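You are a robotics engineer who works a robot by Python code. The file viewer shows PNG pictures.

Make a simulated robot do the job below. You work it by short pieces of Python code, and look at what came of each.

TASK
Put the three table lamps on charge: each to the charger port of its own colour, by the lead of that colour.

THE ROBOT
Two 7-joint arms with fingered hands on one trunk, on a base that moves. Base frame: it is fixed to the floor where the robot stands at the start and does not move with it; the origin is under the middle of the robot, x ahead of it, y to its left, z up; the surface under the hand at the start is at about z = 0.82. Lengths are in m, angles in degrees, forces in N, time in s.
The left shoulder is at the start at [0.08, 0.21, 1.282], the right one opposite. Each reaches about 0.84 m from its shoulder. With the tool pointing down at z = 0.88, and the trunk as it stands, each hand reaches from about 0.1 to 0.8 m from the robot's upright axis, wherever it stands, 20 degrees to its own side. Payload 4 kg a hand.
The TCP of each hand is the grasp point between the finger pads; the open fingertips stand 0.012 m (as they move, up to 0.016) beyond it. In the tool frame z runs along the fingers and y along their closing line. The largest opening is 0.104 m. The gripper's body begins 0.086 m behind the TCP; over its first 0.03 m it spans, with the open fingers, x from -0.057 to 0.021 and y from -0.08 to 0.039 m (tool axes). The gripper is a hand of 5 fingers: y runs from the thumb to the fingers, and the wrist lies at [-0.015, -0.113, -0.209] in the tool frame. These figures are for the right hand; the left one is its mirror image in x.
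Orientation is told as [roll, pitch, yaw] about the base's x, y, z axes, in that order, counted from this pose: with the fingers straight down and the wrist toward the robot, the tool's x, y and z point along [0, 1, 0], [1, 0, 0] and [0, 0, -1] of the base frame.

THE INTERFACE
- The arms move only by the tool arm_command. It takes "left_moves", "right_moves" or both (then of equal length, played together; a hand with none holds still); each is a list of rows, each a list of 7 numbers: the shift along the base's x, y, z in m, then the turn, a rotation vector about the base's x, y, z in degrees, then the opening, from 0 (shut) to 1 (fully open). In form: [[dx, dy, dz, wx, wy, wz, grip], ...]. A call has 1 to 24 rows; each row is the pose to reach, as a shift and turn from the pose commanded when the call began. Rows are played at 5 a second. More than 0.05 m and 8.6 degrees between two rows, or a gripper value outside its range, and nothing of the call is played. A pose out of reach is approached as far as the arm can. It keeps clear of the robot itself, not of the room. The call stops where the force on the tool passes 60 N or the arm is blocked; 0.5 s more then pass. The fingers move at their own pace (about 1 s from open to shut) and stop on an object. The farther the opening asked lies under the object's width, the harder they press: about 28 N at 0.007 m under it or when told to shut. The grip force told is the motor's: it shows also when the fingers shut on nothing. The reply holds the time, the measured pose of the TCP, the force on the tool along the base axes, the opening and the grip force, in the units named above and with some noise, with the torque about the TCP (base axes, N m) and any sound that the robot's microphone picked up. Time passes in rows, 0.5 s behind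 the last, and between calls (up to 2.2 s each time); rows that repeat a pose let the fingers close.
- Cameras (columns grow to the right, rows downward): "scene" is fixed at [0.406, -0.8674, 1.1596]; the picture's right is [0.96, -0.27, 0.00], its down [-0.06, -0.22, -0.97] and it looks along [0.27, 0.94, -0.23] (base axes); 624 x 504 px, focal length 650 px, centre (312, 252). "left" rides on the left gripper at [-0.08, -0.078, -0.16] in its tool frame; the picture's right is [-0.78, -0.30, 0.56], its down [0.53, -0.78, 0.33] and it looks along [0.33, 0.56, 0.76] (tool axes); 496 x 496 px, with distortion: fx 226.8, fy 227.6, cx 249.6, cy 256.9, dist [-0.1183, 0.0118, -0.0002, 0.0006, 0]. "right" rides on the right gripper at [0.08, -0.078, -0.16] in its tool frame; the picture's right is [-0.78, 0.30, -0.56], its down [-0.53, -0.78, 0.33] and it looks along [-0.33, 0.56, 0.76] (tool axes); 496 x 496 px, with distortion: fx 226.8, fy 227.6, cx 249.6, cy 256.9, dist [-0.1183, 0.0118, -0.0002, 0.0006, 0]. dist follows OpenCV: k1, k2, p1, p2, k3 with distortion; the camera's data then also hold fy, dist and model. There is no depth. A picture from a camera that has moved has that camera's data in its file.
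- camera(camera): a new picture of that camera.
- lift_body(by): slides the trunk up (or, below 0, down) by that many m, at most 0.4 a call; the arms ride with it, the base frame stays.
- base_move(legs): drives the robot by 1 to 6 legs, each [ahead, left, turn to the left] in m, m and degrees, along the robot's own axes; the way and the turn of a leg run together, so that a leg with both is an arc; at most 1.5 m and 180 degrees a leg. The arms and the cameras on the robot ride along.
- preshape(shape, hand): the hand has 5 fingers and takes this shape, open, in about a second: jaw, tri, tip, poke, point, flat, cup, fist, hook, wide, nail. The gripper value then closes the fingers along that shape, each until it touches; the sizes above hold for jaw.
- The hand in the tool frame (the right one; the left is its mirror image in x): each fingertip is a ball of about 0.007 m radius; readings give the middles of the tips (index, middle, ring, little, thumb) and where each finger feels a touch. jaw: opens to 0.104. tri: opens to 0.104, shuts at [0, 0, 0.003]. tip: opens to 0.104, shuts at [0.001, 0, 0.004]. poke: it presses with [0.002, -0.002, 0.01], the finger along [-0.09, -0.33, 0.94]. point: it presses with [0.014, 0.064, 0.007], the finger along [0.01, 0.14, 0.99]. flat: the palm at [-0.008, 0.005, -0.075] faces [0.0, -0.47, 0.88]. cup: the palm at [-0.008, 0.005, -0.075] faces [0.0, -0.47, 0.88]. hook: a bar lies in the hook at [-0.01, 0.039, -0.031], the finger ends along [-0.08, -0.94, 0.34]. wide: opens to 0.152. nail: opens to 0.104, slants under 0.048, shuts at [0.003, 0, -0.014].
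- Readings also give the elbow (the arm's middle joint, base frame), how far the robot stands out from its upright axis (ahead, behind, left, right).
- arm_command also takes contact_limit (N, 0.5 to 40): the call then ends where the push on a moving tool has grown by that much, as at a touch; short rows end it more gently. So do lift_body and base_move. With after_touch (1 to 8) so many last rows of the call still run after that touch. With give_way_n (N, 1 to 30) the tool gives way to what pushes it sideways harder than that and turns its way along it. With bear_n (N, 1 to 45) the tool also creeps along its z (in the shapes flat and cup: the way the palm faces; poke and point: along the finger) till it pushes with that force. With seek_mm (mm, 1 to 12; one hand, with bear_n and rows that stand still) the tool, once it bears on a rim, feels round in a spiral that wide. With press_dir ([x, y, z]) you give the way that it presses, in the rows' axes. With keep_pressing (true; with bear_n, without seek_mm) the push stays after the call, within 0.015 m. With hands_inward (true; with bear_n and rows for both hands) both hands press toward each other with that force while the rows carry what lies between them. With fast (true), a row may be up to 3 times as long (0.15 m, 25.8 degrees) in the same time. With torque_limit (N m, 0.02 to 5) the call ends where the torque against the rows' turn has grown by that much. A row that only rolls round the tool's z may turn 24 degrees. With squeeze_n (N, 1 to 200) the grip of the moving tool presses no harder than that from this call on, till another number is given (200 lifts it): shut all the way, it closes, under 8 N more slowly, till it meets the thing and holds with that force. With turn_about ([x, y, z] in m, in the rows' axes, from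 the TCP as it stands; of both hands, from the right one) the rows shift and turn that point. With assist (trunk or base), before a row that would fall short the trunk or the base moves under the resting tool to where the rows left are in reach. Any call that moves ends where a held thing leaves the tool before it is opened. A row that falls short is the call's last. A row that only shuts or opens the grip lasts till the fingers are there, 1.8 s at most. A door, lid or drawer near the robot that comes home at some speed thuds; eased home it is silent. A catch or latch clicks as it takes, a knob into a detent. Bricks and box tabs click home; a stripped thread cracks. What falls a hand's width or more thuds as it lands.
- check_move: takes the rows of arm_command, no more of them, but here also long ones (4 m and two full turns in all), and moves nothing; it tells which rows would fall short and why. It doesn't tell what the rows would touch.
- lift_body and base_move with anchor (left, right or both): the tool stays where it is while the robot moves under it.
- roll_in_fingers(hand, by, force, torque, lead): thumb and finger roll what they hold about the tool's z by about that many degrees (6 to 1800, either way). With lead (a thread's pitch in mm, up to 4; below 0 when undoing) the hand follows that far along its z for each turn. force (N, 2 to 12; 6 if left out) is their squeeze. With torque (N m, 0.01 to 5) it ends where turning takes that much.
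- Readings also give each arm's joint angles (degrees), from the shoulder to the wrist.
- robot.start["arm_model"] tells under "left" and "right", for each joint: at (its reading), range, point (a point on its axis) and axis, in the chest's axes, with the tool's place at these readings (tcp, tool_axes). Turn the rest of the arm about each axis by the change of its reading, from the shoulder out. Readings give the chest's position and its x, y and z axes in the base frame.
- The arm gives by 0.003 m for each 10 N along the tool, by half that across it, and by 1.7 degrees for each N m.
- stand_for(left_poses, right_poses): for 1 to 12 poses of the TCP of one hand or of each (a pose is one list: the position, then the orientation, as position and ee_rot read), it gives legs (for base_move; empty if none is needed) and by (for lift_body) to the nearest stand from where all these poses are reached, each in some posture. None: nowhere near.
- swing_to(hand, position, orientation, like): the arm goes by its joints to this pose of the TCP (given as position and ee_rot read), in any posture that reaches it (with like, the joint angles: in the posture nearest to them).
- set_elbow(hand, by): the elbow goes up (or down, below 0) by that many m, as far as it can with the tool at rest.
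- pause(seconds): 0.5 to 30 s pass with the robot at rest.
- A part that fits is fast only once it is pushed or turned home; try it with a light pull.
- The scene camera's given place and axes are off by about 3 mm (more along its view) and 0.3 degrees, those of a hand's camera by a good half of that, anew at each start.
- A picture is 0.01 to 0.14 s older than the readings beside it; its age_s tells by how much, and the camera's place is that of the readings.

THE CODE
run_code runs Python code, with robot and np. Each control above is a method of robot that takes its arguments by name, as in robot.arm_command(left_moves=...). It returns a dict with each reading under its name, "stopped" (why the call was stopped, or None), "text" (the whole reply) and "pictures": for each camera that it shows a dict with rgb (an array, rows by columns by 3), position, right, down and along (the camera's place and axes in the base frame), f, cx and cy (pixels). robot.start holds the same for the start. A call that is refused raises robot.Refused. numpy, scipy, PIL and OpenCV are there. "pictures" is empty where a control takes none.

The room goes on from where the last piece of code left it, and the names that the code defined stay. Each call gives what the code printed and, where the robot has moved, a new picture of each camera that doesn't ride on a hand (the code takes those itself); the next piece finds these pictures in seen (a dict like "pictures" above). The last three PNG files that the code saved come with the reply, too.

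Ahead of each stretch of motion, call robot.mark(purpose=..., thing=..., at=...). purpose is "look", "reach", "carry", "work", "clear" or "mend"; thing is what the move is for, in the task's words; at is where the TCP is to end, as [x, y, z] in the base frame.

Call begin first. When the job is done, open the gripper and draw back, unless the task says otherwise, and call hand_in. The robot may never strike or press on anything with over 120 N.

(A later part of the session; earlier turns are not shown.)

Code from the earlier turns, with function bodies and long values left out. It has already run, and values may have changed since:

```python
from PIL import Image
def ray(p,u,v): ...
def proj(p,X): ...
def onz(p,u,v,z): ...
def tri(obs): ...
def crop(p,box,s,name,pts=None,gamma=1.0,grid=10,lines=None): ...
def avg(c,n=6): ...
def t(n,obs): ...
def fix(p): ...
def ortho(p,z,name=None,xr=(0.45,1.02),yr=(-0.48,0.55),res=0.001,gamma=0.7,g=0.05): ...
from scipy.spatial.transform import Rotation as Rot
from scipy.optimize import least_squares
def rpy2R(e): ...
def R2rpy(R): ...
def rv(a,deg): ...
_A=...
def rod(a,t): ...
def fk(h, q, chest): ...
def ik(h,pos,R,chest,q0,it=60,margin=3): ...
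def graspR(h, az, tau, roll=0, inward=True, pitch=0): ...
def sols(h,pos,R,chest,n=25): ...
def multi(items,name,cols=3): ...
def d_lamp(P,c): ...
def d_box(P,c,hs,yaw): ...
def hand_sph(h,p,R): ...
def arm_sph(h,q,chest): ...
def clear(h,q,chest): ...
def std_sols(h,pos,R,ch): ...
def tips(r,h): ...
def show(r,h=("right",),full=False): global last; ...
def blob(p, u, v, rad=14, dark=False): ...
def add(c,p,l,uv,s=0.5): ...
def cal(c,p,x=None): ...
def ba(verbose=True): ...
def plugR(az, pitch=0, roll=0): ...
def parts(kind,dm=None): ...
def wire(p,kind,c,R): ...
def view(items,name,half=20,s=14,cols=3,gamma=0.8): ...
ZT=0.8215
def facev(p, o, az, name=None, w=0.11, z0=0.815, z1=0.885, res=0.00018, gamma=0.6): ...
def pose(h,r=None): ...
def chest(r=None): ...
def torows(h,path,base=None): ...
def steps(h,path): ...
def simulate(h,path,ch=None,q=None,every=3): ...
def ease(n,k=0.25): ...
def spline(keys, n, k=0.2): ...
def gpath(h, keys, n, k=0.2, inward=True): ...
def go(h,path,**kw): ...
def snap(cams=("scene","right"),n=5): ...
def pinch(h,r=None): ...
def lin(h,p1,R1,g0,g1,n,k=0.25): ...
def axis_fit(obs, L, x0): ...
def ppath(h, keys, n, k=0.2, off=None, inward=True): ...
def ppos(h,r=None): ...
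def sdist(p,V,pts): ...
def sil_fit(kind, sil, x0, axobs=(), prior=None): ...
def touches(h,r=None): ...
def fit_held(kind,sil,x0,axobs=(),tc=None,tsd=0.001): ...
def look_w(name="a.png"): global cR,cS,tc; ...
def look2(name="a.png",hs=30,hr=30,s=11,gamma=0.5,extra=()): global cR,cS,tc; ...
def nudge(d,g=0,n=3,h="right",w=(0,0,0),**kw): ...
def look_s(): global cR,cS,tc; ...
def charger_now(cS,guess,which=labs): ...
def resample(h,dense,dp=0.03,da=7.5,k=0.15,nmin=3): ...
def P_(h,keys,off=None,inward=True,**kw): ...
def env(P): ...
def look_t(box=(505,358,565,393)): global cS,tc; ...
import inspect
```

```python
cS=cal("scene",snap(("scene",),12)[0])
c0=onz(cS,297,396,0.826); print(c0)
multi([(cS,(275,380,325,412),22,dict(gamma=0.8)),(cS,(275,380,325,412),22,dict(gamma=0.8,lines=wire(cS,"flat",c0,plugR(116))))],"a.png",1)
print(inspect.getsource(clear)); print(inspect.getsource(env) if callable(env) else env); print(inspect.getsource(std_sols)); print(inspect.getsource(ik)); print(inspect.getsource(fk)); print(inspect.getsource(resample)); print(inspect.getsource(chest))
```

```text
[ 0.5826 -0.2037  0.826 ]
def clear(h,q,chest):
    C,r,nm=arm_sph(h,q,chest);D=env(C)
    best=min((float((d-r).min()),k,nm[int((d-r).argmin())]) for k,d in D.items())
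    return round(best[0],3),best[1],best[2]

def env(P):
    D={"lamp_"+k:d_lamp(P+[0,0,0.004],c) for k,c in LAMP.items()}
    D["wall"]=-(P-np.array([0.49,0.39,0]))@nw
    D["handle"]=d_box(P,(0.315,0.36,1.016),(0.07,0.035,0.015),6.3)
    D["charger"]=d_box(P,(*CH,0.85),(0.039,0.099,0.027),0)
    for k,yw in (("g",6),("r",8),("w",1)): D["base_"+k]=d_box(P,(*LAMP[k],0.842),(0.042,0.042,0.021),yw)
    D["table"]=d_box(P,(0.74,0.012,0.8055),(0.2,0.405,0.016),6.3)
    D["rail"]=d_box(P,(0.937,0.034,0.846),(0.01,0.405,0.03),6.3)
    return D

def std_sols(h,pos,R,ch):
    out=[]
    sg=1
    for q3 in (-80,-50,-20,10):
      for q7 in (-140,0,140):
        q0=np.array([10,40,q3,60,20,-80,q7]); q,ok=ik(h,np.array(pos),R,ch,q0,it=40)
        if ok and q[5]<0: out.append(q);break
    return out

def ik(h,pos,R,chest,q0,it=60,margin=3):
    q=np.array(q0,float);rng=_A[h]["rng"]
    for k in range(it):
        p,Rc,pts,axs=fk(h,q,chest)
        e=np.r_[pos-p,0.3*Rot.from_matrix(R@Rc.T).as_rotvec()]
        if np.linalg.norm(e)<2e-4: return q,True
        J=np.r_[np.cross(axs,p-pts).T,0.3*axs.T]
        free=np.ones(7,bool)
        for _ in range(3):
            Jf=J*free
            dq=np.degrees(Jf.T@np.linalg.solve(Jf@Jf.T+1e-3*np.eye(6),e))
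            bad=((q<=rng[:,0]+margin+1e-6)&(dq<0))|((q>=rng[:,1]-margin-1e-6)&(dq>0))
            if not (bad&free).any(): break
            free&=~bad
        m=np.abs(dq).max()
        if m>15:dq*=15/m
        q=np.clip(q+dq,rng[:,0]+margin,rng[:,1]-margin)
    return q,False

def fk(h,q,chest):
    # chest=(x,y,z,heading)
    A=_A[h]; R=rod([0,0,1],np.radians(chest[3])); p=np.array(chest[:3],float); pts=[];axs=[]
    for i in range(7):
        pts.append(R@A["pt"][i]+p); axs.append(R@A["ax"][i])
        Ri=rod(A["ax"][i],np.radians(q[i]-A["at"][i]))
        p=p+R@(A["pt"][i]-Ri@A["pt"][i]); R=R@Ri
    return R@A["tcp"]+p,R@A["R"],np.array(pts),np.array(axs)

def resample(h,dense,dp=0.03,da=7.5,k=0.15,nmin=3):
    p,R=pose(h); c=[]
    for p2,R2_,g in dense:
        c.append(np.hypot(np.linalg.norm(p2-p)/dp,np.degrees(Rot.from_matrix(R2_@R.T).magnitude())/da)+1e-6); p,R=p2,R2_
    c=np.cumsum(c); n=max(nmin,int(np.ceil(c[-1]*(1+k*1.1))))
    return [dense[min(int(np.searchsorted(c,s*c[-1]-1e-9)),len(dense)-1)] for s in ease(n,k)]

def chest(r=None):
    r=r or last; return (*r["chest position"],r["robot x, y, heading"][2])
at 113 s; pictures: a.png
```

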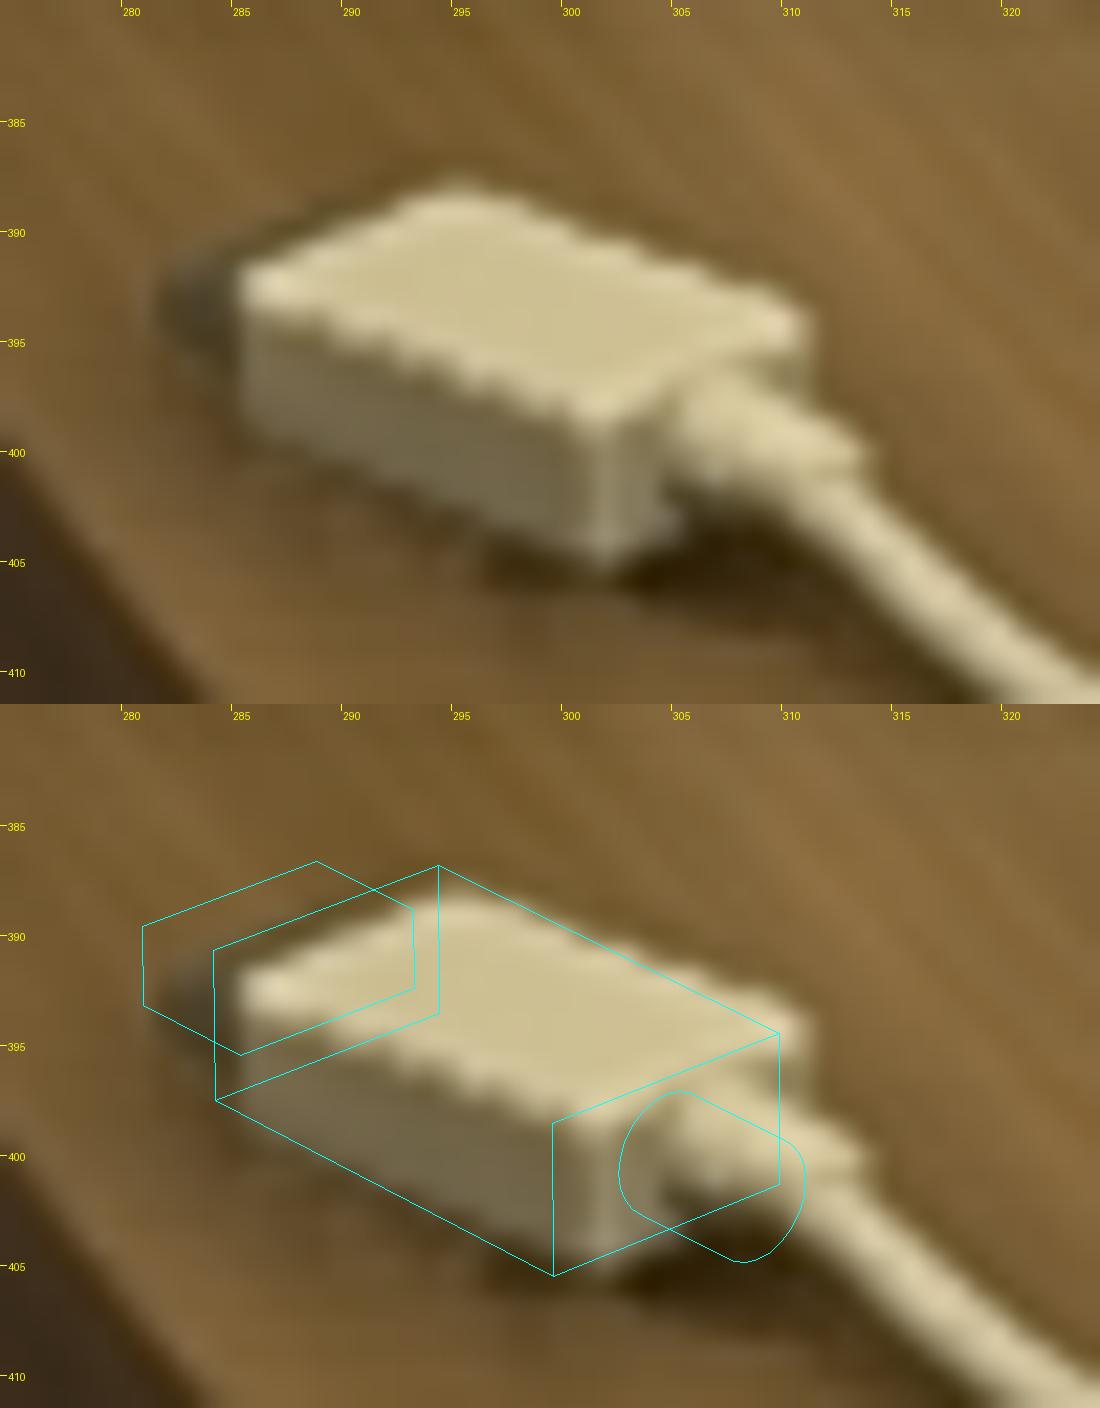

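```python
def fit_corners(obs,x0,prior_sd,L=0.026,W=0.0155,T=0.0085):
    # obs: (pic,(sa,sw,sn),u,v)
    x0=np.array(x0,float)
    def res(x):
        R=plugR(*x[3:]); o=[proj(p,x[:3]+R@(np.array(s)*[L/2,W/2,T/2]))[0]-[u,v] for p,s,u,v in obs]
        return np.r_[np.concatenate(o),0.4*(x-x0)/np.array(prior_sd)]
    s=least_squares(res,x0,x_scale=[.001]*3+[2]*3); cov=np.linalg.inv(s.jac.T@s.jac)*0.16
    print("fit",s.x.round(4),"res",s.fun.round(1),"sd",np.sqrt(np.diag(cov)).round(4)); return s.x
ob=[(cS,(1,1,1),285.3,392.2),(cS,(1,-1,1),295.3,387.9),(cS,(-1,-1,1),311.2,393.6),(cS,(-1,1,1),301.9,398.2),(cS,(-1,1,-1),302,405.2),(cS,(1,1,-1),285.5,398.9)]
xw=fit_corners(ob,[0.5826,-0.2037,0.826,116,0,0],[.02,.02,.0005,30,10,5])
xw2=fit_corners(ob,[0.5826,-0.2037,0.826,116,0,0],[.02,.02,.0002,30,.1,.1])
print(_A["right"]["rng"])
ch=chest()
for az in (95,105,115,120):
  for tau in (20,30,38):
    R=graspR("right",az,tau); p=xw[:3]+[0,0,0.003]-R@[0.003,0,-0.014]
    for q in std_sols("right",p,R,ch): print(az,tau,q.round(),clear("right",q,ch))
```

```text
fit [  0.5839  -0.2051   0.826  120.7411  -2.4682   0.1968] res [ 0.2 -0.1 -0.3 -0.   0.   0.1 -0.1 -0.1 -0.   0.   0.2  0.1  0.  -0.
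  0.   0.1 -0.1  0. ] sd [0.0003 0.0011 0.0005 1.0306 0.9198 1.527 ]
fit [  0.5839  -0.2049   0.826  121.788   -0.0277   0.0003] res [ 0.1 -0.5 -0.5 -0.5  0.1  0.5  0.1  0.4  0.1  0.4  0.  -0.3  0.  -0.
 -0.   0.1 -0.1  0. ] sd [0.0002 0.0006 0.0002 0.9323 0.0994 0.0998]
[[-107.  107.]
 [ -66.  124.]
 [-147.  147.]
 [   2.  147.]
 [-164.  164.]
 [-115.  115.]
 [-172.  172.]]
95 20 [   6.   36.  -52.   46.   67.  -90. -149.] (0.032, 'table', 'hand')
95 20 [   1.   33.  -38.   46.   57.  -94. -151.] (0.032, 'table', 'hand')
95 20 [  -6.   31.  -22.   46.   47.  -97. -154.] (0.032, 'table', 'hand')
95 20 [ -15.   30.   -4.   46.   36. -100. -157.] (0.032, 'table', 'hand')
95 30 [  12.   33.  -53.   48.   71.  -89. -158.] (0.018, 'charger', 'hand')
95 30 [   6.   30.  -38.   48.   61.  -93. -160.] (0.018, 'charger', 'hand')
95 30 [  -2.   28.  -21.   48.   51.  -96. -163.] (0.018, 'charger', 'hand')
95 30 [ -12.   27.   -2.   48.   41.  -99. -166.] (0.018, 'charger', 'hand')
95 38 [  16.   31.  -54.   48.   76.  -87. -167.] (0.001, 'charger', 'hand')
95 38 [   9.   28.  -38.   48.   65.  -92. -168.] (0.001, 'charger', 'hand')
95 38 [   6.   27.  -31.   48.   61.  -93. -169.] (0.001, 'charger', 'hand')
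95 38 [   6.   27.  -31.   48.   61.  -93. -169.] (0.001, 'charger', 'hand')
105 20 [   1.   40.  -54.   40.   68.  -93. -157.] (0.032, 'table', 'hand')
105 20 [  -3.   37.  -40.   40.   58.  -97. -158.] (0.032, 'table', 'hand')
105 20 [  -8.   35.  -25.   40.   47. -100. -161.] (0.032, 'table', 'hand')
105 20 [ -16.   34.   -7.   40.   34. -102. -164.] (0.032, 'table', 'hand')
105 30 [   6.   38.  -54.   41.   73.  -92. -166.] (0.012, 'charger', 'hand')
105 30 [   2.   35.  -40.   41.   63.  -96. -167.] (0.012, 'charger', 'hand')
105 30 [  -3.   33.  -28.   41.   54.  -98. -169.] (0.012, 'charger', 'hand')
105 30 [  -3.   33.  -28.   41.   54.  -98. -169.] (0.012, 'charger', 'hand')
105 38 [ -30.   35.   45.   40.    8. -107.  169.] (-0.008, 'charger', 'hand')
105 38 [ -30.   35.   45.   40.    8. -107.  169.] (-0.008, 'charger', 'hand')
105 38 [ -30.   35.   45.   40.    8. -107.  169.] (-0.008, 'charger', 'hand')
105 38 [ -30.   35.   46.   40.    7. -107.  169.] (-0.008, 'charger', 'hand')
115 20 [  -3.   43.  -56.   35.   69.  -96. -165.] (0.032, 'table', 'hand')
115 20 [  -7.   41.  -43.   34.   58.  -99. -166.] (0.032, 'table', 'hand')
115 20 [ -11.   39.  -27.   35.   46. -102. -169.] (0.032, 'table', 'hand')
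115 20 [ -12.   38.  -24.   35.   44. -102. -169.] (0.032, 'table', 'hand')
115 30 [ -31.   40.   41.   34.   -2. -107.  169.] (0.012, 'charger', 'hand')
115 30 [ -31.   40.   41.   34.   -2. -107.  169.] (0.012, 'charger', 'hand')
115 30 [ -31.   40.   41.   34.   -2. -107.  169.] (0.012, 'charger', 'hand')
115 30 [ -31.   40.   41.   34.   -2. -107.  169.] (0.012, 'charger', 'hand')
115 38 [ -18.   37.   11.   31.   27. -106.  169.] (-0.008, 'charger', 'hand')
115 38 [ -18.   37.   11.   31.   27. -106.  169.] (-0.008, 'charger', 'hand')
115 38 [ -20.   37.   19.   31.   20. -107.  168.] (-0.008, 'charger', 'hand')
115 38 [ -27.   40.   42.   31.    1. -108.  163.] (-0.008, 'charger', 'hand')
120 20 [  -6.   45.  -57.   32.   69.  -97. -169.] (0.032, 'table', 'hand')
120 20 [  -6.   44.  -55.   32.   67.  -97. -169.] (0.032, 'table', 'hand')
120 20 [  -6.   44.  -55.   32.   67.  -97. -169.] (0.032, 'table', 'hand')
120 20 [  -6.   44.  -55.   32.   67.  -97. -169.] (0.032, 'table', 'hand')
120 30 [ -26.   40.   26.   30.    7. -107.  169.] (0.012, 'charger', 'hand')
120 30 [ -26.   40.   26.   30.    7. -107.  169.] (0.012, 'charger', 'hand')
120 30 [ -26.   40.   26.   30.    7. -107.  169.] (0.012, 'charger', 'hand')
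120 30 [ -30.   42.   41.   30.   -6. -107.  166.] (0.012, 'charger', 'hand')
120 38 [ -11.   40.  -14.   26.   45. -104.  169.] (-0.009, 'charger', 'hand')
120 38 [ -11.   40.  -14.   26.   45. -104.  169.] (-0.008, 'charger', 'hand')
120 38 [ -20.   40.   17.   26.   19. -107.  164.] (-0.008, 'charger', 'hand')
120 38 [ -25.   42.   39.   26.   -1. -107.  160.] (-0.008, 'charger', 'hand')
at 113 s; pictures: none, as the robot has not moved
```

```python
p0,R0_=pose("right")
keys=[[0,*p0,0.6,45,-6,0.2],[1,0.849,-0.268,0.878,1,44,-5,0.22],[2.2,0.815,-0.262,0.935,16,35,0,0.3],[4,0.71,-0.236,0.945,62,22,0,0.4],[5.6,0.605,-0.212,0.895,108,14,0,0.4],[6.4,0.585,-0.207,0.865,119,12,0,0.4]]
path=P_("right",keys,dp=0.04,da=8.0,k=0.1)
simulate("right",path,every=2)
print(robot.check_move(right_moves=torows("right",path))["text"][:400])
```

```text
rows 21 max step [0.0267 7.2824]
0 [ 0.852 -0.268  0.861] True [  17.   22.  -27.   61.   38.  -34. -100.] [ 0.45 -0.5   1.06] (0.02, 'charger', 'hand')
2 [ 0.836 -0.266  0.911] True [  21.   22.  -27.   71.   43.  -50. -101.] [ 0.45 -0.5   1.06] (0.026, 'lamp_w', 'hand')
4 [ 0.81  -0.261  0.936] True [  23.   27.  -27.   72.   51.  -66. -106.] [ 0.47 -0.51  1.07] (0.044, 'lamp_w', 'hand')
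6 [ 0.78  -0.254  0.941] True [  23.   31.  -29.   69.   57.  -78. -112.] [ 0.49 -0.51  1.08] (0.071, 'lamp_w', 'hand')
8 [ 0.749 -0.246  0.944] True [  22.   34.  -31.   66.   60.  -88. -118.] [ 0.51 -0.51  1.09] (0.08, 'lamp_w', 'hand')
10 [ 0.718 -0.238  0.945] True [  19.   38.  -34.   63.   63.  -96. -123.] [ 0.52 -0.5   1.1 ] (0.087, 'lamp_w', 'wrist')
12 [ 0.686 -0.23   0.941] True [  16.   40.  -37.   60.   64. -102. -129.] [ 0.53 -0.49  1.1 ] (0.072, 'lamp_g', 'hand')
14 [ 0.654 -0.223  0.928] True [  11.   42.  -41.   57.   64. -106. -136.] [ 0.54 -0.48  1.11] (0.058, 'lamp_g', 'hand')
16 [ 0.624 -0.216  0.91 ] True [   6.   43.  -46.   54.   63. -108. -143.] [ 0.54 -0.46  1.11] (0.056, 'lamp_g', 'hand')
18 [ 0.597 -0.21   0.886] True [   1.   43.  -50.   49.   62. -108. -151.] [ 0.54 -0.44  1.12] (0.036, 'lamp_g', 'hand')
20 [ 0.585 -0.207  0.865] True [  -3.   44.  -53.   45.   61. -106. -156.] [ 0.54 -0.43  1.12] (0.019, 'lamp_g', 'wrist')
worst (0.019, 'lamp_g', 'wrist', 20)
every row is in reach
right fingertips at the last pose, as now bent (base frame): [[0.575, -0.213, 0.861], [0.587, -0.208, 0.924], [0.583, -0.194, 0.933], [0.579, -0.184, 0.94], [0.594, -0.202, 0.862]]
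at 113 s; pictures: scene
```

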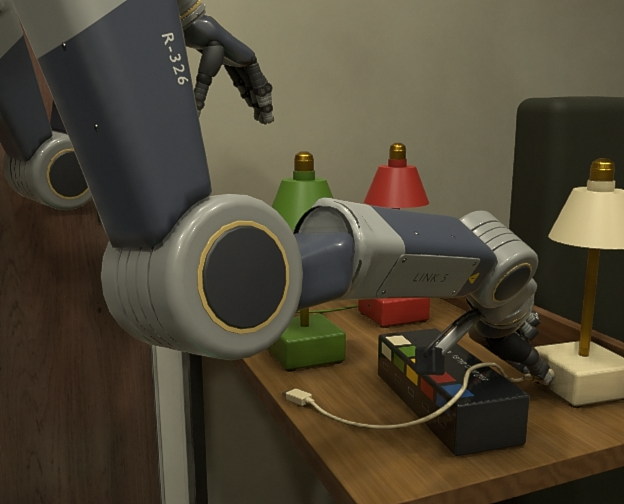

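```python
robot.mark(purpose="clear",thing="white lead's round plug",at=[0.849,-0.268,0.878])
p0,R0_=pose("right")
keys=[[0,*p0,0.6,45,-6,0.2],[1,0.849,-0.268,0.878,1,44,-5,0.22],[2.2,0.815,-0.262,0.935,16,35,0,0.3],[4,0.71,-0.238,0.945,62,25,0,0.4],[5.6,0.605,-0.214,0.895,107,20,0,0.4],[6.4,0.584,-0.207,0.86,118,19,0,0.4]]
path=P_("right",keys,dp=0.04,da=8.0,k=0.1)
path=[(p0+[0.001,0,0],R0_,0.19),(p0+[0.001,0,0.002],R0_,0.2)]+path
simulate("right",path,every=30)
robot.mark(purpose="reach",thing="white lead's flat plug",at=[0.584,-0.207,0.86])
r=go("right",path[:24])
cS,cR=[cal(c,p) for c,p in zip(("scene","right"),snap())]
Image.fromarray(cS["rgb"]).resize((1248,1008),Image.BICUBIC).save("s.png")
Image.fromarray(cR["rgb"]).resize((992,992),Image.BICUBIC).save("r.png")
```

```text
rows 21 max step [0.0267 7.2035]
0 [ 0.854 -0.268  0.849] True [  16.   22.  -28.   58.   39.  -32. -101.] [ 0.45 -0.5   1.06] (0.01, 'charger', 'hand')
22 [ 0.584 -0.207  0.86 ] True [  -0.   42.  -51.   45.   63. -105. -161.] [ 0.54 -0.44  1.11] (0.038, 'lamp_g', 'wrist')
worst (0.01, 'charger', 'hand', 0)
t 119.1 stopped: None
  right pos [0.5824, -0.2061, 0.8607] rot [-19.0, -0.1, -151.9] F [-0.2, -0.4, 0.0] T [0.0, 0.0, 0.03] w 0.0415 gf 0.1
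   q [-0.9, 41.6, -49.1, 45.8, 61.2, -105.8, -160.9] elbow [0.5338, -0.4418, 1.1138] tips [-0.0001, 0.0272, 0.0043] [-0.0004, -0.0275, 0.0031]
  > right joints allow a turn about the tool's z of: [330.0, -20.0]
at 119 s; pictures: scene, s.png, r.png
```

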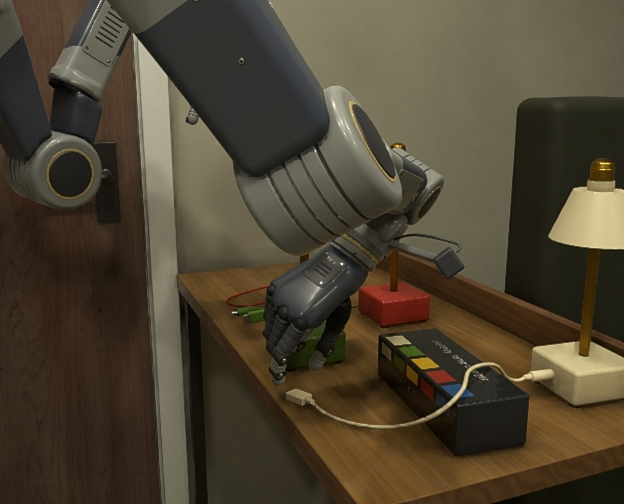

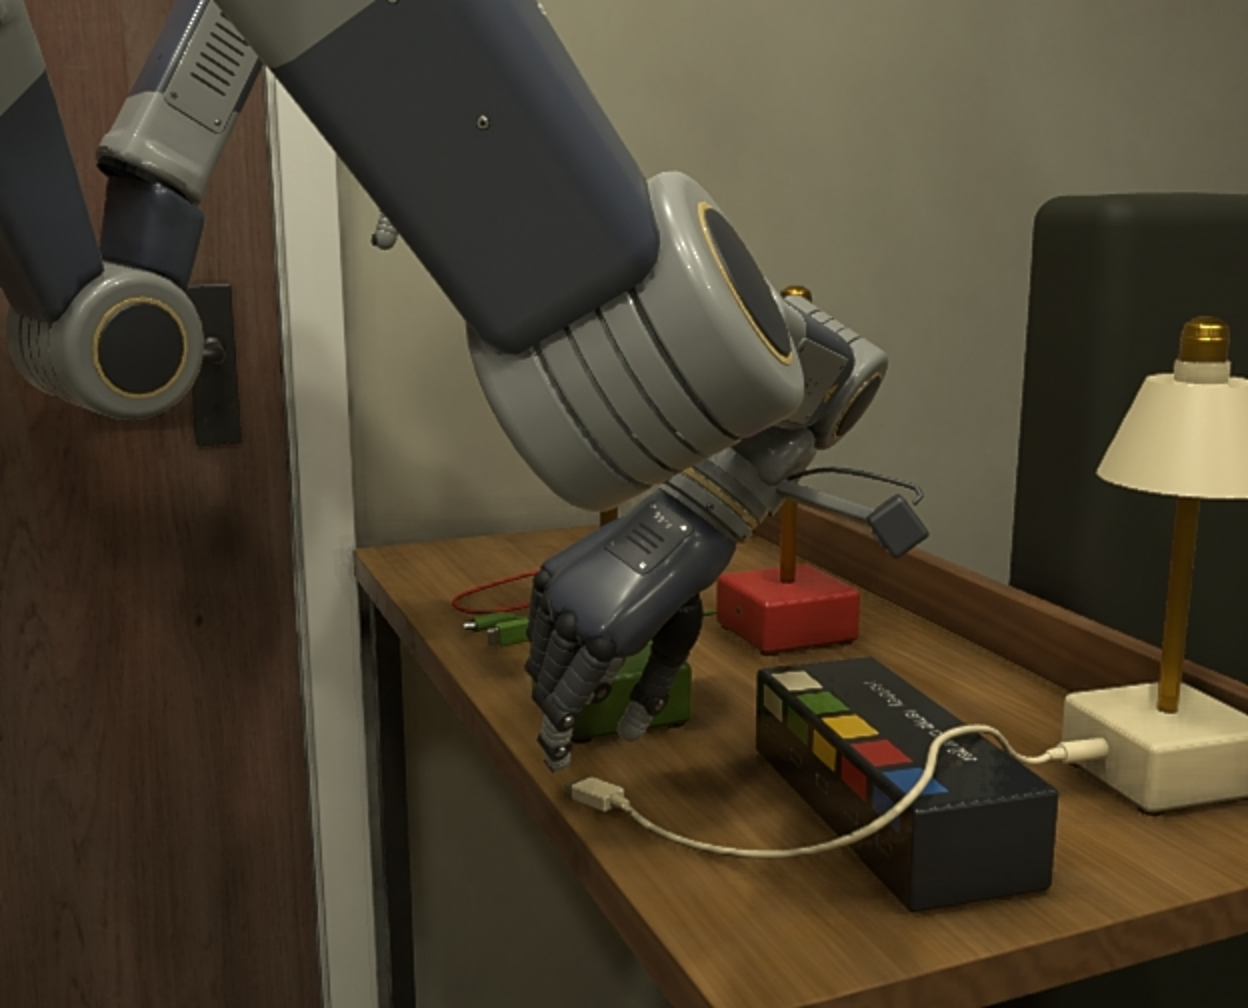

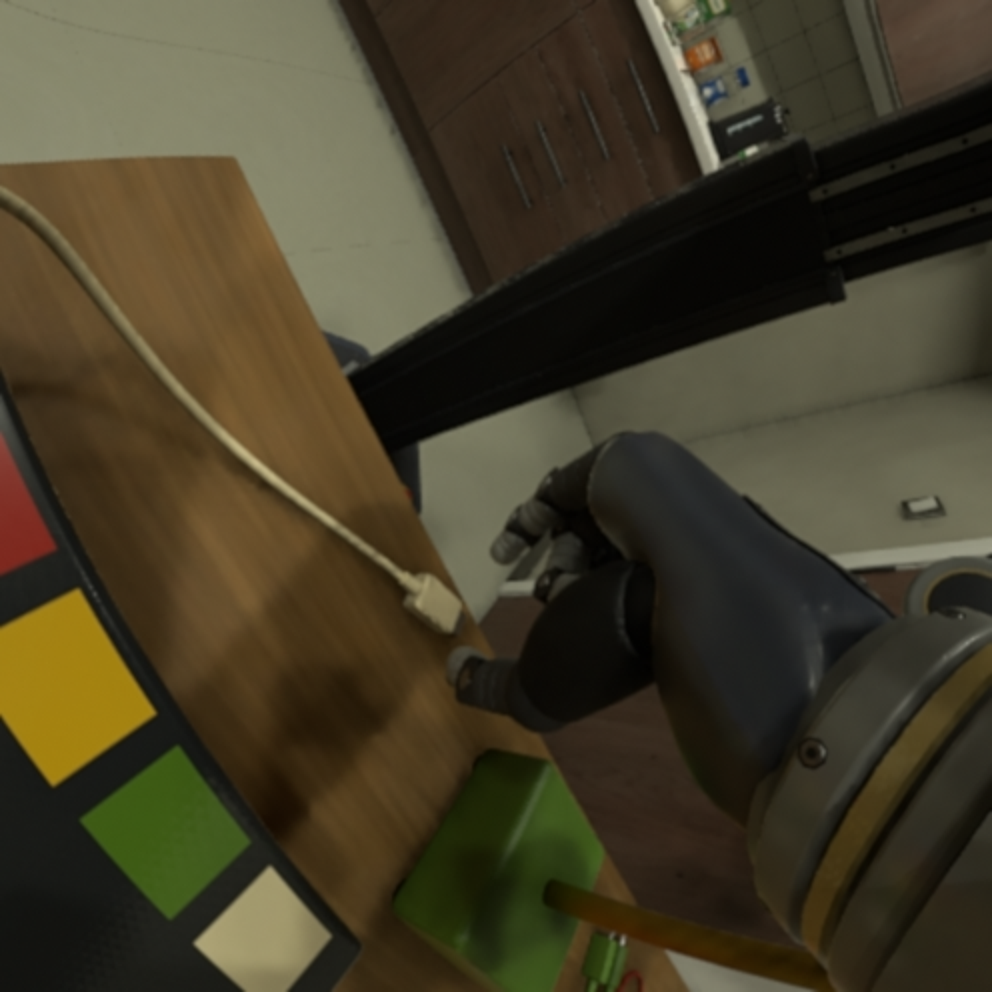

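```python
W=wire(cR,"flat",xw[:3],plugR(*xw[3:]))
view([(cR,xw[:3],None),(cR,xw[:3],W)],"a.png",half=30,s=10,cols=2)
r=robot.preshape(shape="nail",hand="right"); show(r); print(r["right_fingertips"])
cS,cR=[cal(c,p) for c,p in zip(("scene","right"),snap())]
multi([(cS,(240,280,380,420),7)],"b.png",1)
```

```text
t 120.0 stopped: None
  right pos [0.5823, -0.2059, 0.8603] rot [-19.0, -0.2, -151.9] F [0.1, -0.6, -0.9] T [-0.04, 0.02, -0.02] w 0.0988 gf 0.0
   q [-0.9, 41.5, -49.0, 45.8, 61.2, -105.7, -160.9] elbow [0.5338, -0.4418, 1.1138] tips [-0.0003, 0.0578, 0.002] [0.0, -0.059, 0.002]
[[-0.0003, 0.0578, 0.002], [-0.0074, -0.0042, -0.048], [-0.0247, -0.0078, -0.0555], [-0.0361, -0.0079, -0.0623], [0.0, -0.059, 0.002]]
at 120 s; pictures: scene, a.png, b.png
```

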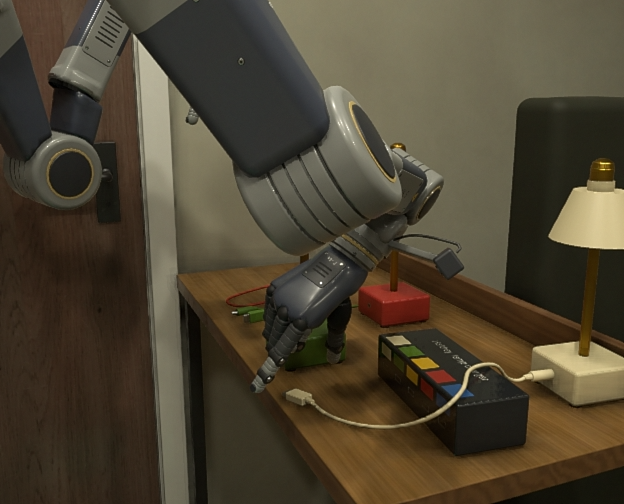

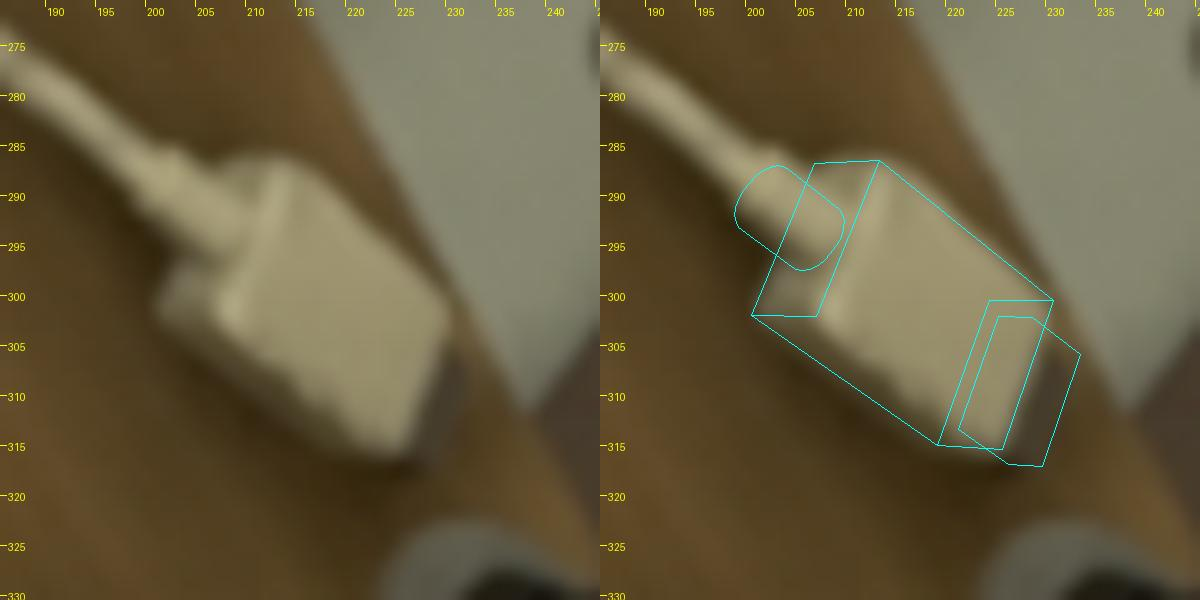

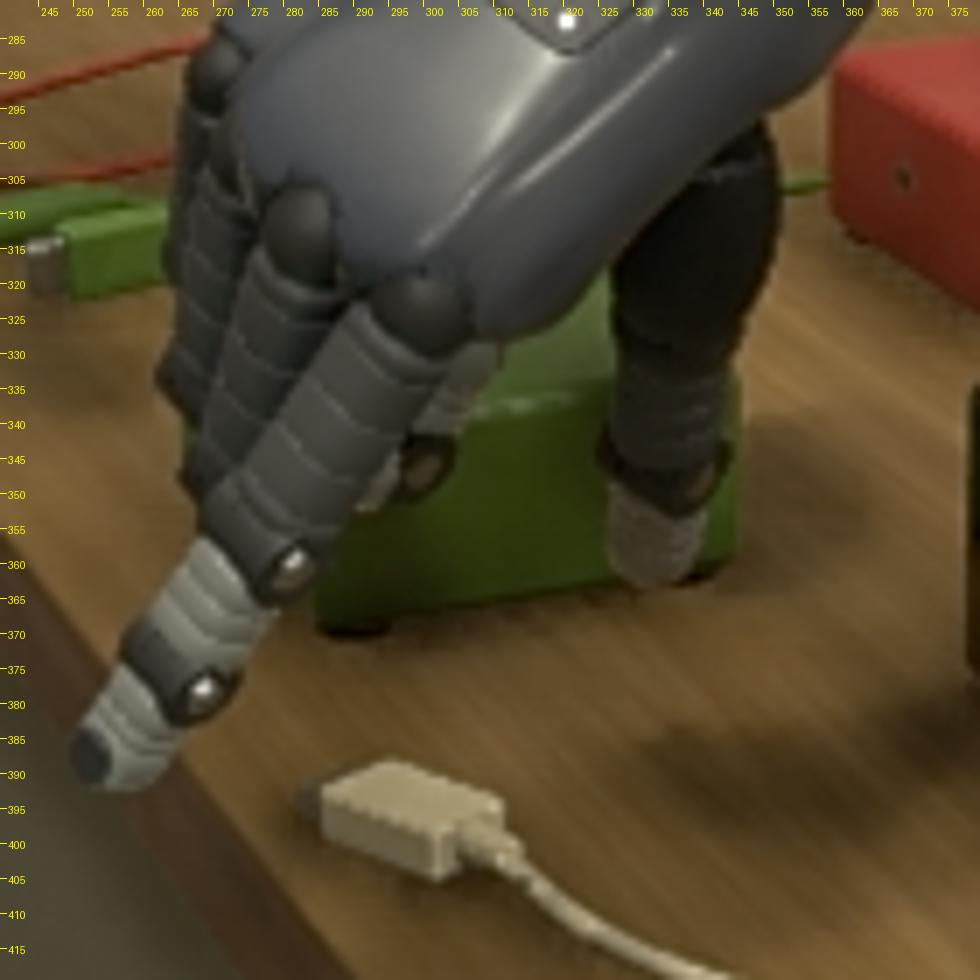

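```python
R1=graspR("right",120,19); a=plugR(xw[3])[:,0]
tgt=xw[:3]-0.003*a; tgt[2]=ZT+0.016
p1=tgt-R1@[0.002,0,-0.011]; print(p1)
p0,R0_=pose("right")
path=[(p0+(p1-p0)*s,Rot.from_rotvec(Rot.from_matrix(R1@R0_.T).as_rotvec()*s).as_matrix()@R0_,g) for s,g in ((0.1,0.75),(0.25,0.5),(0.5,0.3),(0.8,0.26),(1,0.26))]
simulate("right",path,every=30)
r=go("right",path)
print(tips(r,"right")[[0,4]],ppos("right"))
look2()
```

```text
[ 0.5827 -0.203   0.8278]
0 [ 0.582 -0.206  0.857] True [  -1.   42.  -49.   45.   61. -105. -162.] [ 0.54 -0.44  1.11] (0.035, 'lamp_g', 'wrist')
4 [ 0.583 -0.203  0.828] True [  -5.   43.  -49.   36.   61. -101. -167.] [ 0.54 -0.43  1.11] (0.034, 'lamp_g', 'hand')
worst (0.033, 'lamp_g', 'wrist', 3)
t 121.5 stopped: None
  right pos [0.5845, -0.2035, 0.8268] rot [-19.0, -0.1, -150.3] F [1.0, 0.1, -0.4] T [-0.01, -0.01, -0.02] w 0.0282 gf 0.1
   q [-5.3, 43.0, -49.0, 35.6, 61.2, -100.7, -167.2] elbow [0.5377, -0.4231, 1.1119] tips [0.0009, 0.0203, -0.0134] [0.0016, -0.0218, -0.0152]
  > right joints allow a turn about the tool's z of: [340.0, -10.0]
[[ 0.5695 -0.2181  0.8392]
 [ 0.6067 -0.1983  0.8406]] [ 0.5881 -0.2082  0.8399]
tips [[ 0.5695 -0.2181  0.8392]
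 [ 0.6067 -0.1983  0.8406]] touch []
at 122 s; pictures: scene, a.png
```

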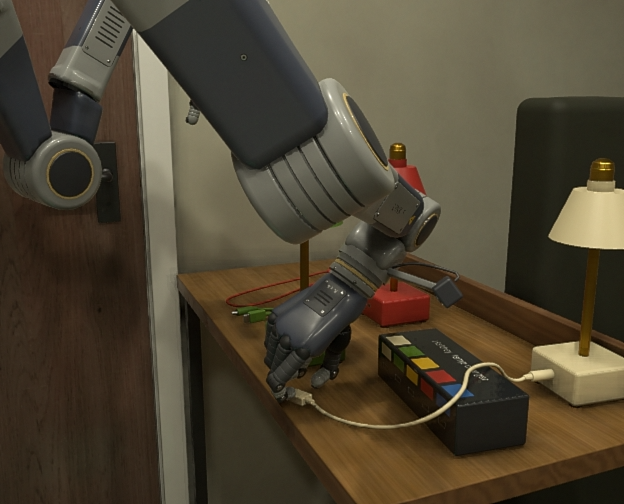

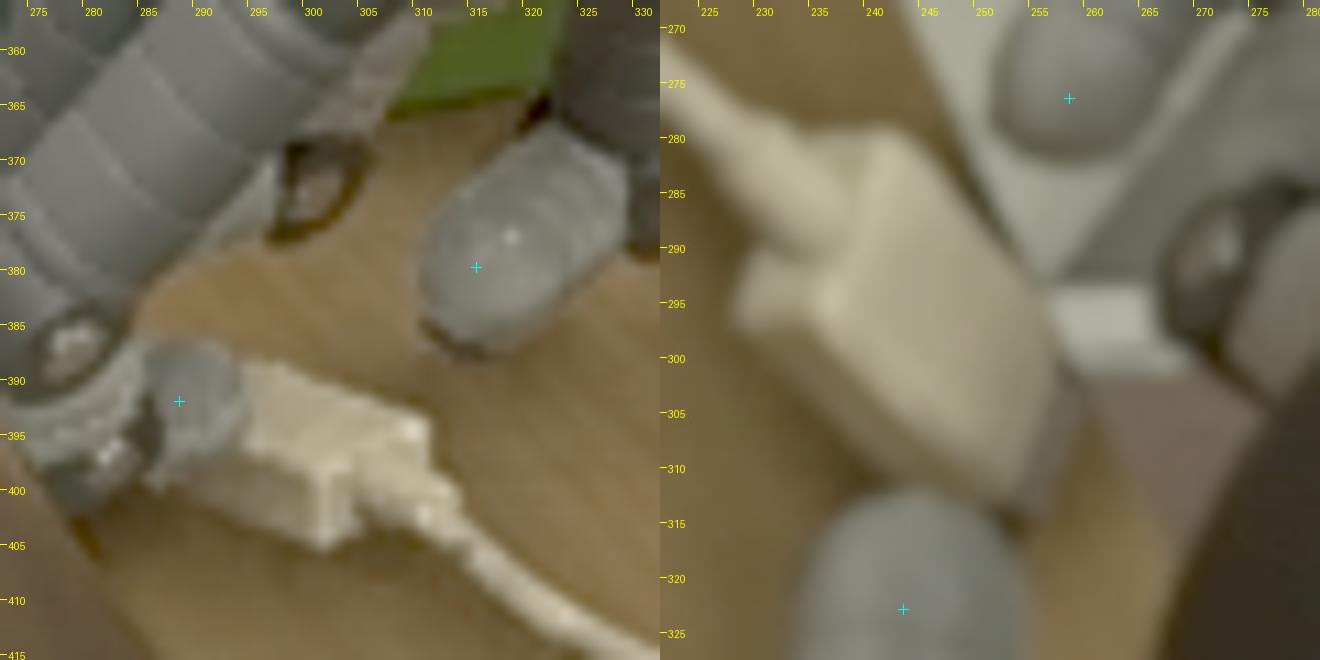

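```python
rows=[[-0.0012,0.0003,-0.004,0,0,0,0.26],[-0.002,0.0005,-0.008,0,0,0,0.26],[-0.002,0.0005,-0.012,0,0,0,0.26],[-0.002,0.0005,-0.016,0,0,0,0.26]]
r=robot.arm_command(right_moves=rows,contact_limit=2.5); show(r)
print(tips(r,"right")[[0,4]],ppos("right"))
look2()
```

```text
t 123.0 stopped: stopped in row 4 (right hand): the force on the tool changed by as much as was asked; the commanded pose now lies on the row's line, as far along as the tool got
  right pos [0.583, -0.2032, 0.8159] rot [-19.0, -0.1, -150.3] F [-0.7, 0.0, 0.1] T [-0.03, 0.03, 0.01] w 0.0274 gf 0.2
   q [-6.6, 43.0, -48.8, 33.0, 61.2, -99.0, -168.5] elbow [0.5363, -0.4206, 1.1153] tips [0.0018, 0.0214, -0.0144] [0.0018, -0.0198, -0.0155]
  > right_touch: [[0.0059, 0.0168, -0.0076], -, -, -, -]
  > right joints allow a turn about the tool's z of: [340.0, -10.0]
  > stopped in row 4 (right hand): the force on the tool changed by as much as was asked; the commanded pose now lies on the row's line, as far along as the tool got
[[ 0.5676 -0.2193  0.829 ]
 [ 0.6036 -0.1992  0.8299]] [ 0.5856 -0.2093  0.8295]
tips [[ 0.5676 -0.2193  0.829 ]
 [ 0.6036 -0.1992  0.8299]] touch [[ 0.5724 -0.2185  0.8212]]
at 123 s; pictures: scene, a.png
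```

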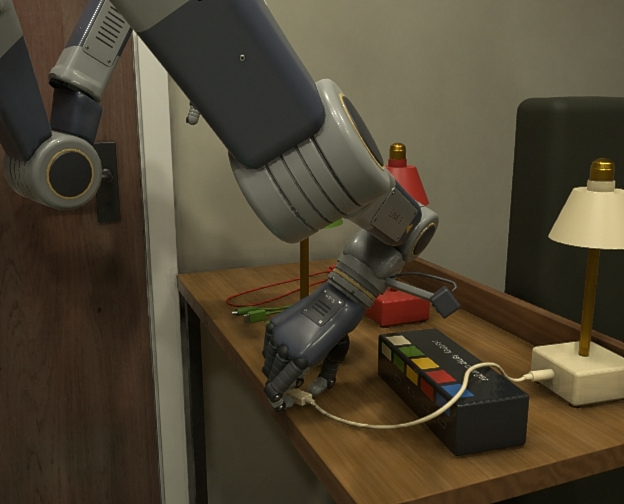

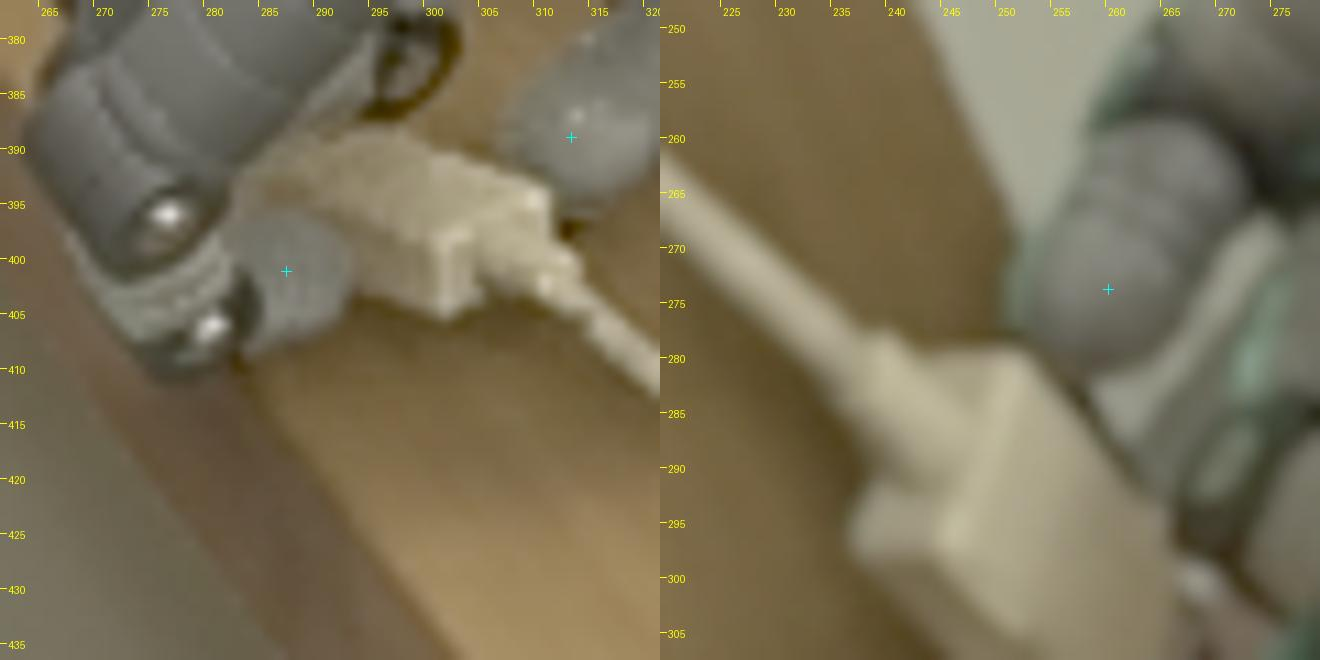

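```python
r=robot.arm_command(right_moves=[[0,0,0,0,0,0,0.26],[0,0,0,0,0,0,0.26],[0,0,0,0,0,0,0.0],[0,0,0,0,0,0,0.0]],squeeze_n=6,bear_n=3,press_dir=[0,0,-1]); show(r)
look2()
```

```text
t 124.2 stopped: None
  right pos [0.5825, -0.2034, 0.8157] rot [-19.0, -0.1, -150.3] F [-0.7, 0.1, 2.7] T [0.01, 0.02, 0.04] w 0.0151 gf 6.4
   q [-6.6, 43.0, -48.8, 32.9, 61.2, -98.9, -168.6] elbow [0.5363, -0.4206, 1.1153] tips [0.0029, 0.0141, -0.0136] [0.0033, -0.016, -0.0149]
  > right_touch: [[0.0046, 0.0087, -0.0093], -, -, -, [0.0049, -0.0098, -0.012]]
  > right joints allow a turn about the tool's z of: [340.0, 0.0]
tips [[ 0.5738 -0.2166  0.8276]
 [ 0.6004 -0.2024  0.8287]] touch [[ 0.5786 -0.2141  0.823 ]
 [ 0.5953 -0.206   0.8254]]
at 124 s; pictures: scene, a.png
```

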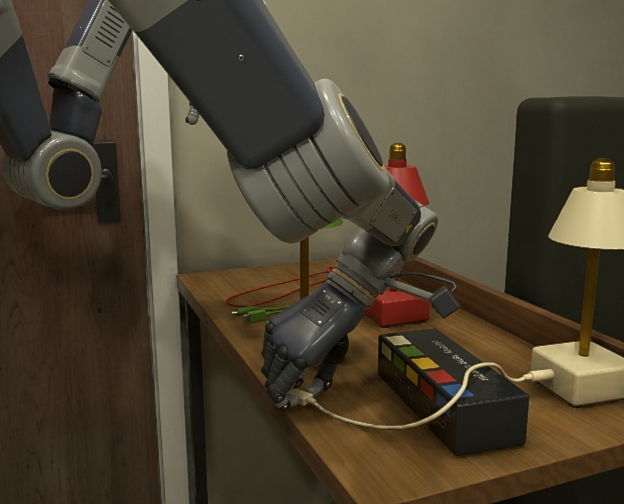

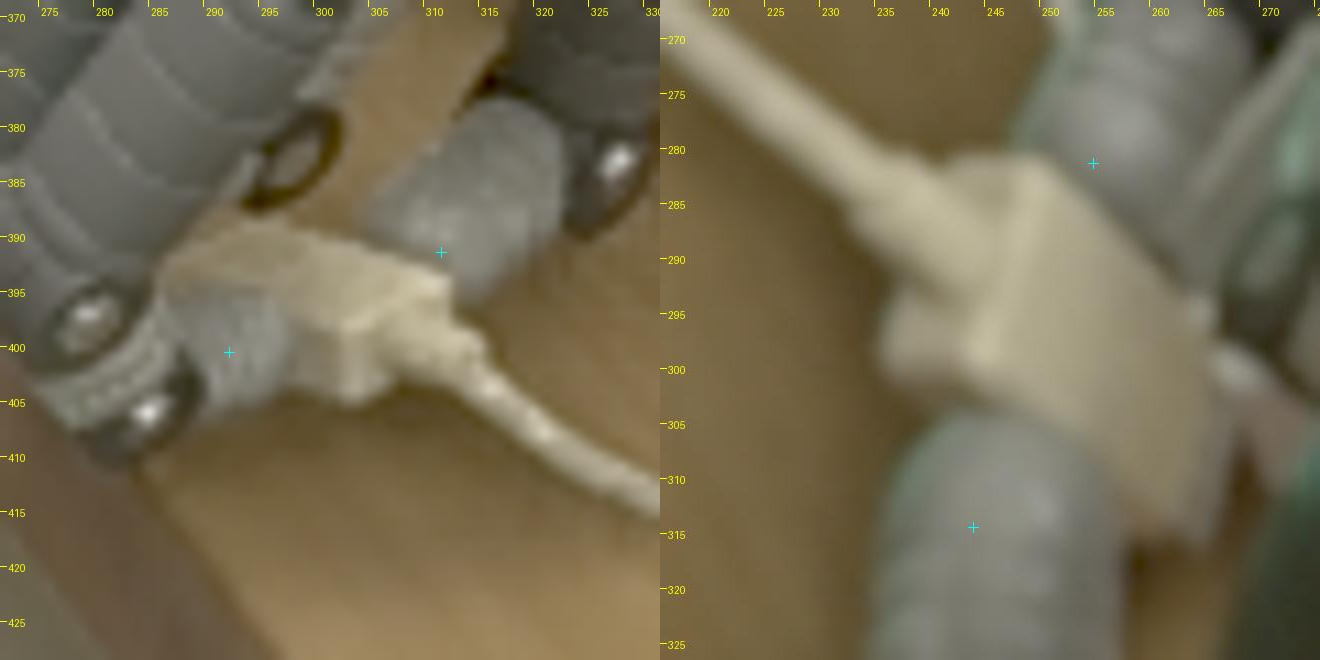

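```python
off=pinch("right"); c=ppos("right"); print(c,off)
keys=[[0,*c,119.7,19,0,0],[1,c[0]+0.001,c[1],c[2]+0.016,117,19,0,0],[3,0.603,-0.203,c[2]+0.026,75,19,0,0],[5,0.628,-0.196,c[2]+0.018,22,19,0,0],[6.2,0.638,-0.194,c[2]+0.006,0,19,0,0]]
path=P_("right",keys,off=off,dp=0.02,da=7.5,k=0.15)
simulate("right",path,every=4)
robot.mark(purpose="carry",thing="white lead's flat plug",at=[0.642,-0.194,0.822])
r=go("right",path)
look2(hs=40,hr=40,s=8)
Image.fromarray(cR["rgb"]).resize((992,992),Image.BICUBIC).save("r.png")
```

```text
[ 0.5871 -0.2095  0.8282] [ 0.0031 -0.001  -0.0142]
rows 20 max step [0.0095 7.4121]
0 [ 0.583 -0.203  0.821] True [  -6.   43.  -49.   34.   61. -100. -168.] [ 0.53 -0.42  1.11] (0.036, 'lamp_g', 'hand')
4 [ 0.593 -0.199  0.839] True [   3.   36.  -44.   48.   61.  -97. -149.] [ 0.51 -0.46  1.09] (0.049, 'charger', 'hand')
8 [ 0.608 -0.195  0.842] True [  11.   26.  -39.   61.   57.  -87. -129.] [ 0.47 -0.49  1.07] (0.05, 'charger', 'hand')
12 [ 0.624 -0.193  0.838] True [  15.   16.  -36.   71.   49.  -73. -108.] [ 0.42 -0.5   1.05] (0.047, 'base_g', 'hand')
16 [ 0.64  -0.192  0.83 ] True [ 14.   7. -34.  78.  36. -56. -83.] [ 0.37 -0.5   1.04] (0.03, 'charger', 'hand')
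19 [ 0.646 -0.193  0.822] True [ 12.   5. -34.  79.  27. -48. -68.] [ 0.36 -0.5   1.04] (0.017, 'charger', 'hand')
worst (0.017, 'charger', 'hand', 19)
t 128.8 stopped: None
  right pos [0.6449, -0.1932, 0.8225] rot [-18.9, -0.1, 90.1] F [0.3, -0.1, -0.1] T [-0.01, 0.02, 0.03] w 0.0126 gf 2.9
   q [9.6, 4.5, -31.5, 78.9, 26.5, -47.6, -67.8] elbow [0.3575, -0.5027, 1.0464] tips [0.0029, 0.0129, -0.013] [0.0013, -0.0151, -0.0149]
  > right_touch: [[0.0035, 0.0082, -0.0133], -, -, -, [0.0033, -0.0086, -0.0146]]
  > right joints allow a turn about the tool's z of: [30.0, -170.0]
tips [[ 0.6379 -0.1803  0.8339]
 [ 0.6389 -0.2083  0.8361]] touch [[ 0.6373 -0.185   0.834 ]
 [ 0.6371 -0.2018  0.8352]]
at 129 s; pictures: scene, a.png, r.png
```

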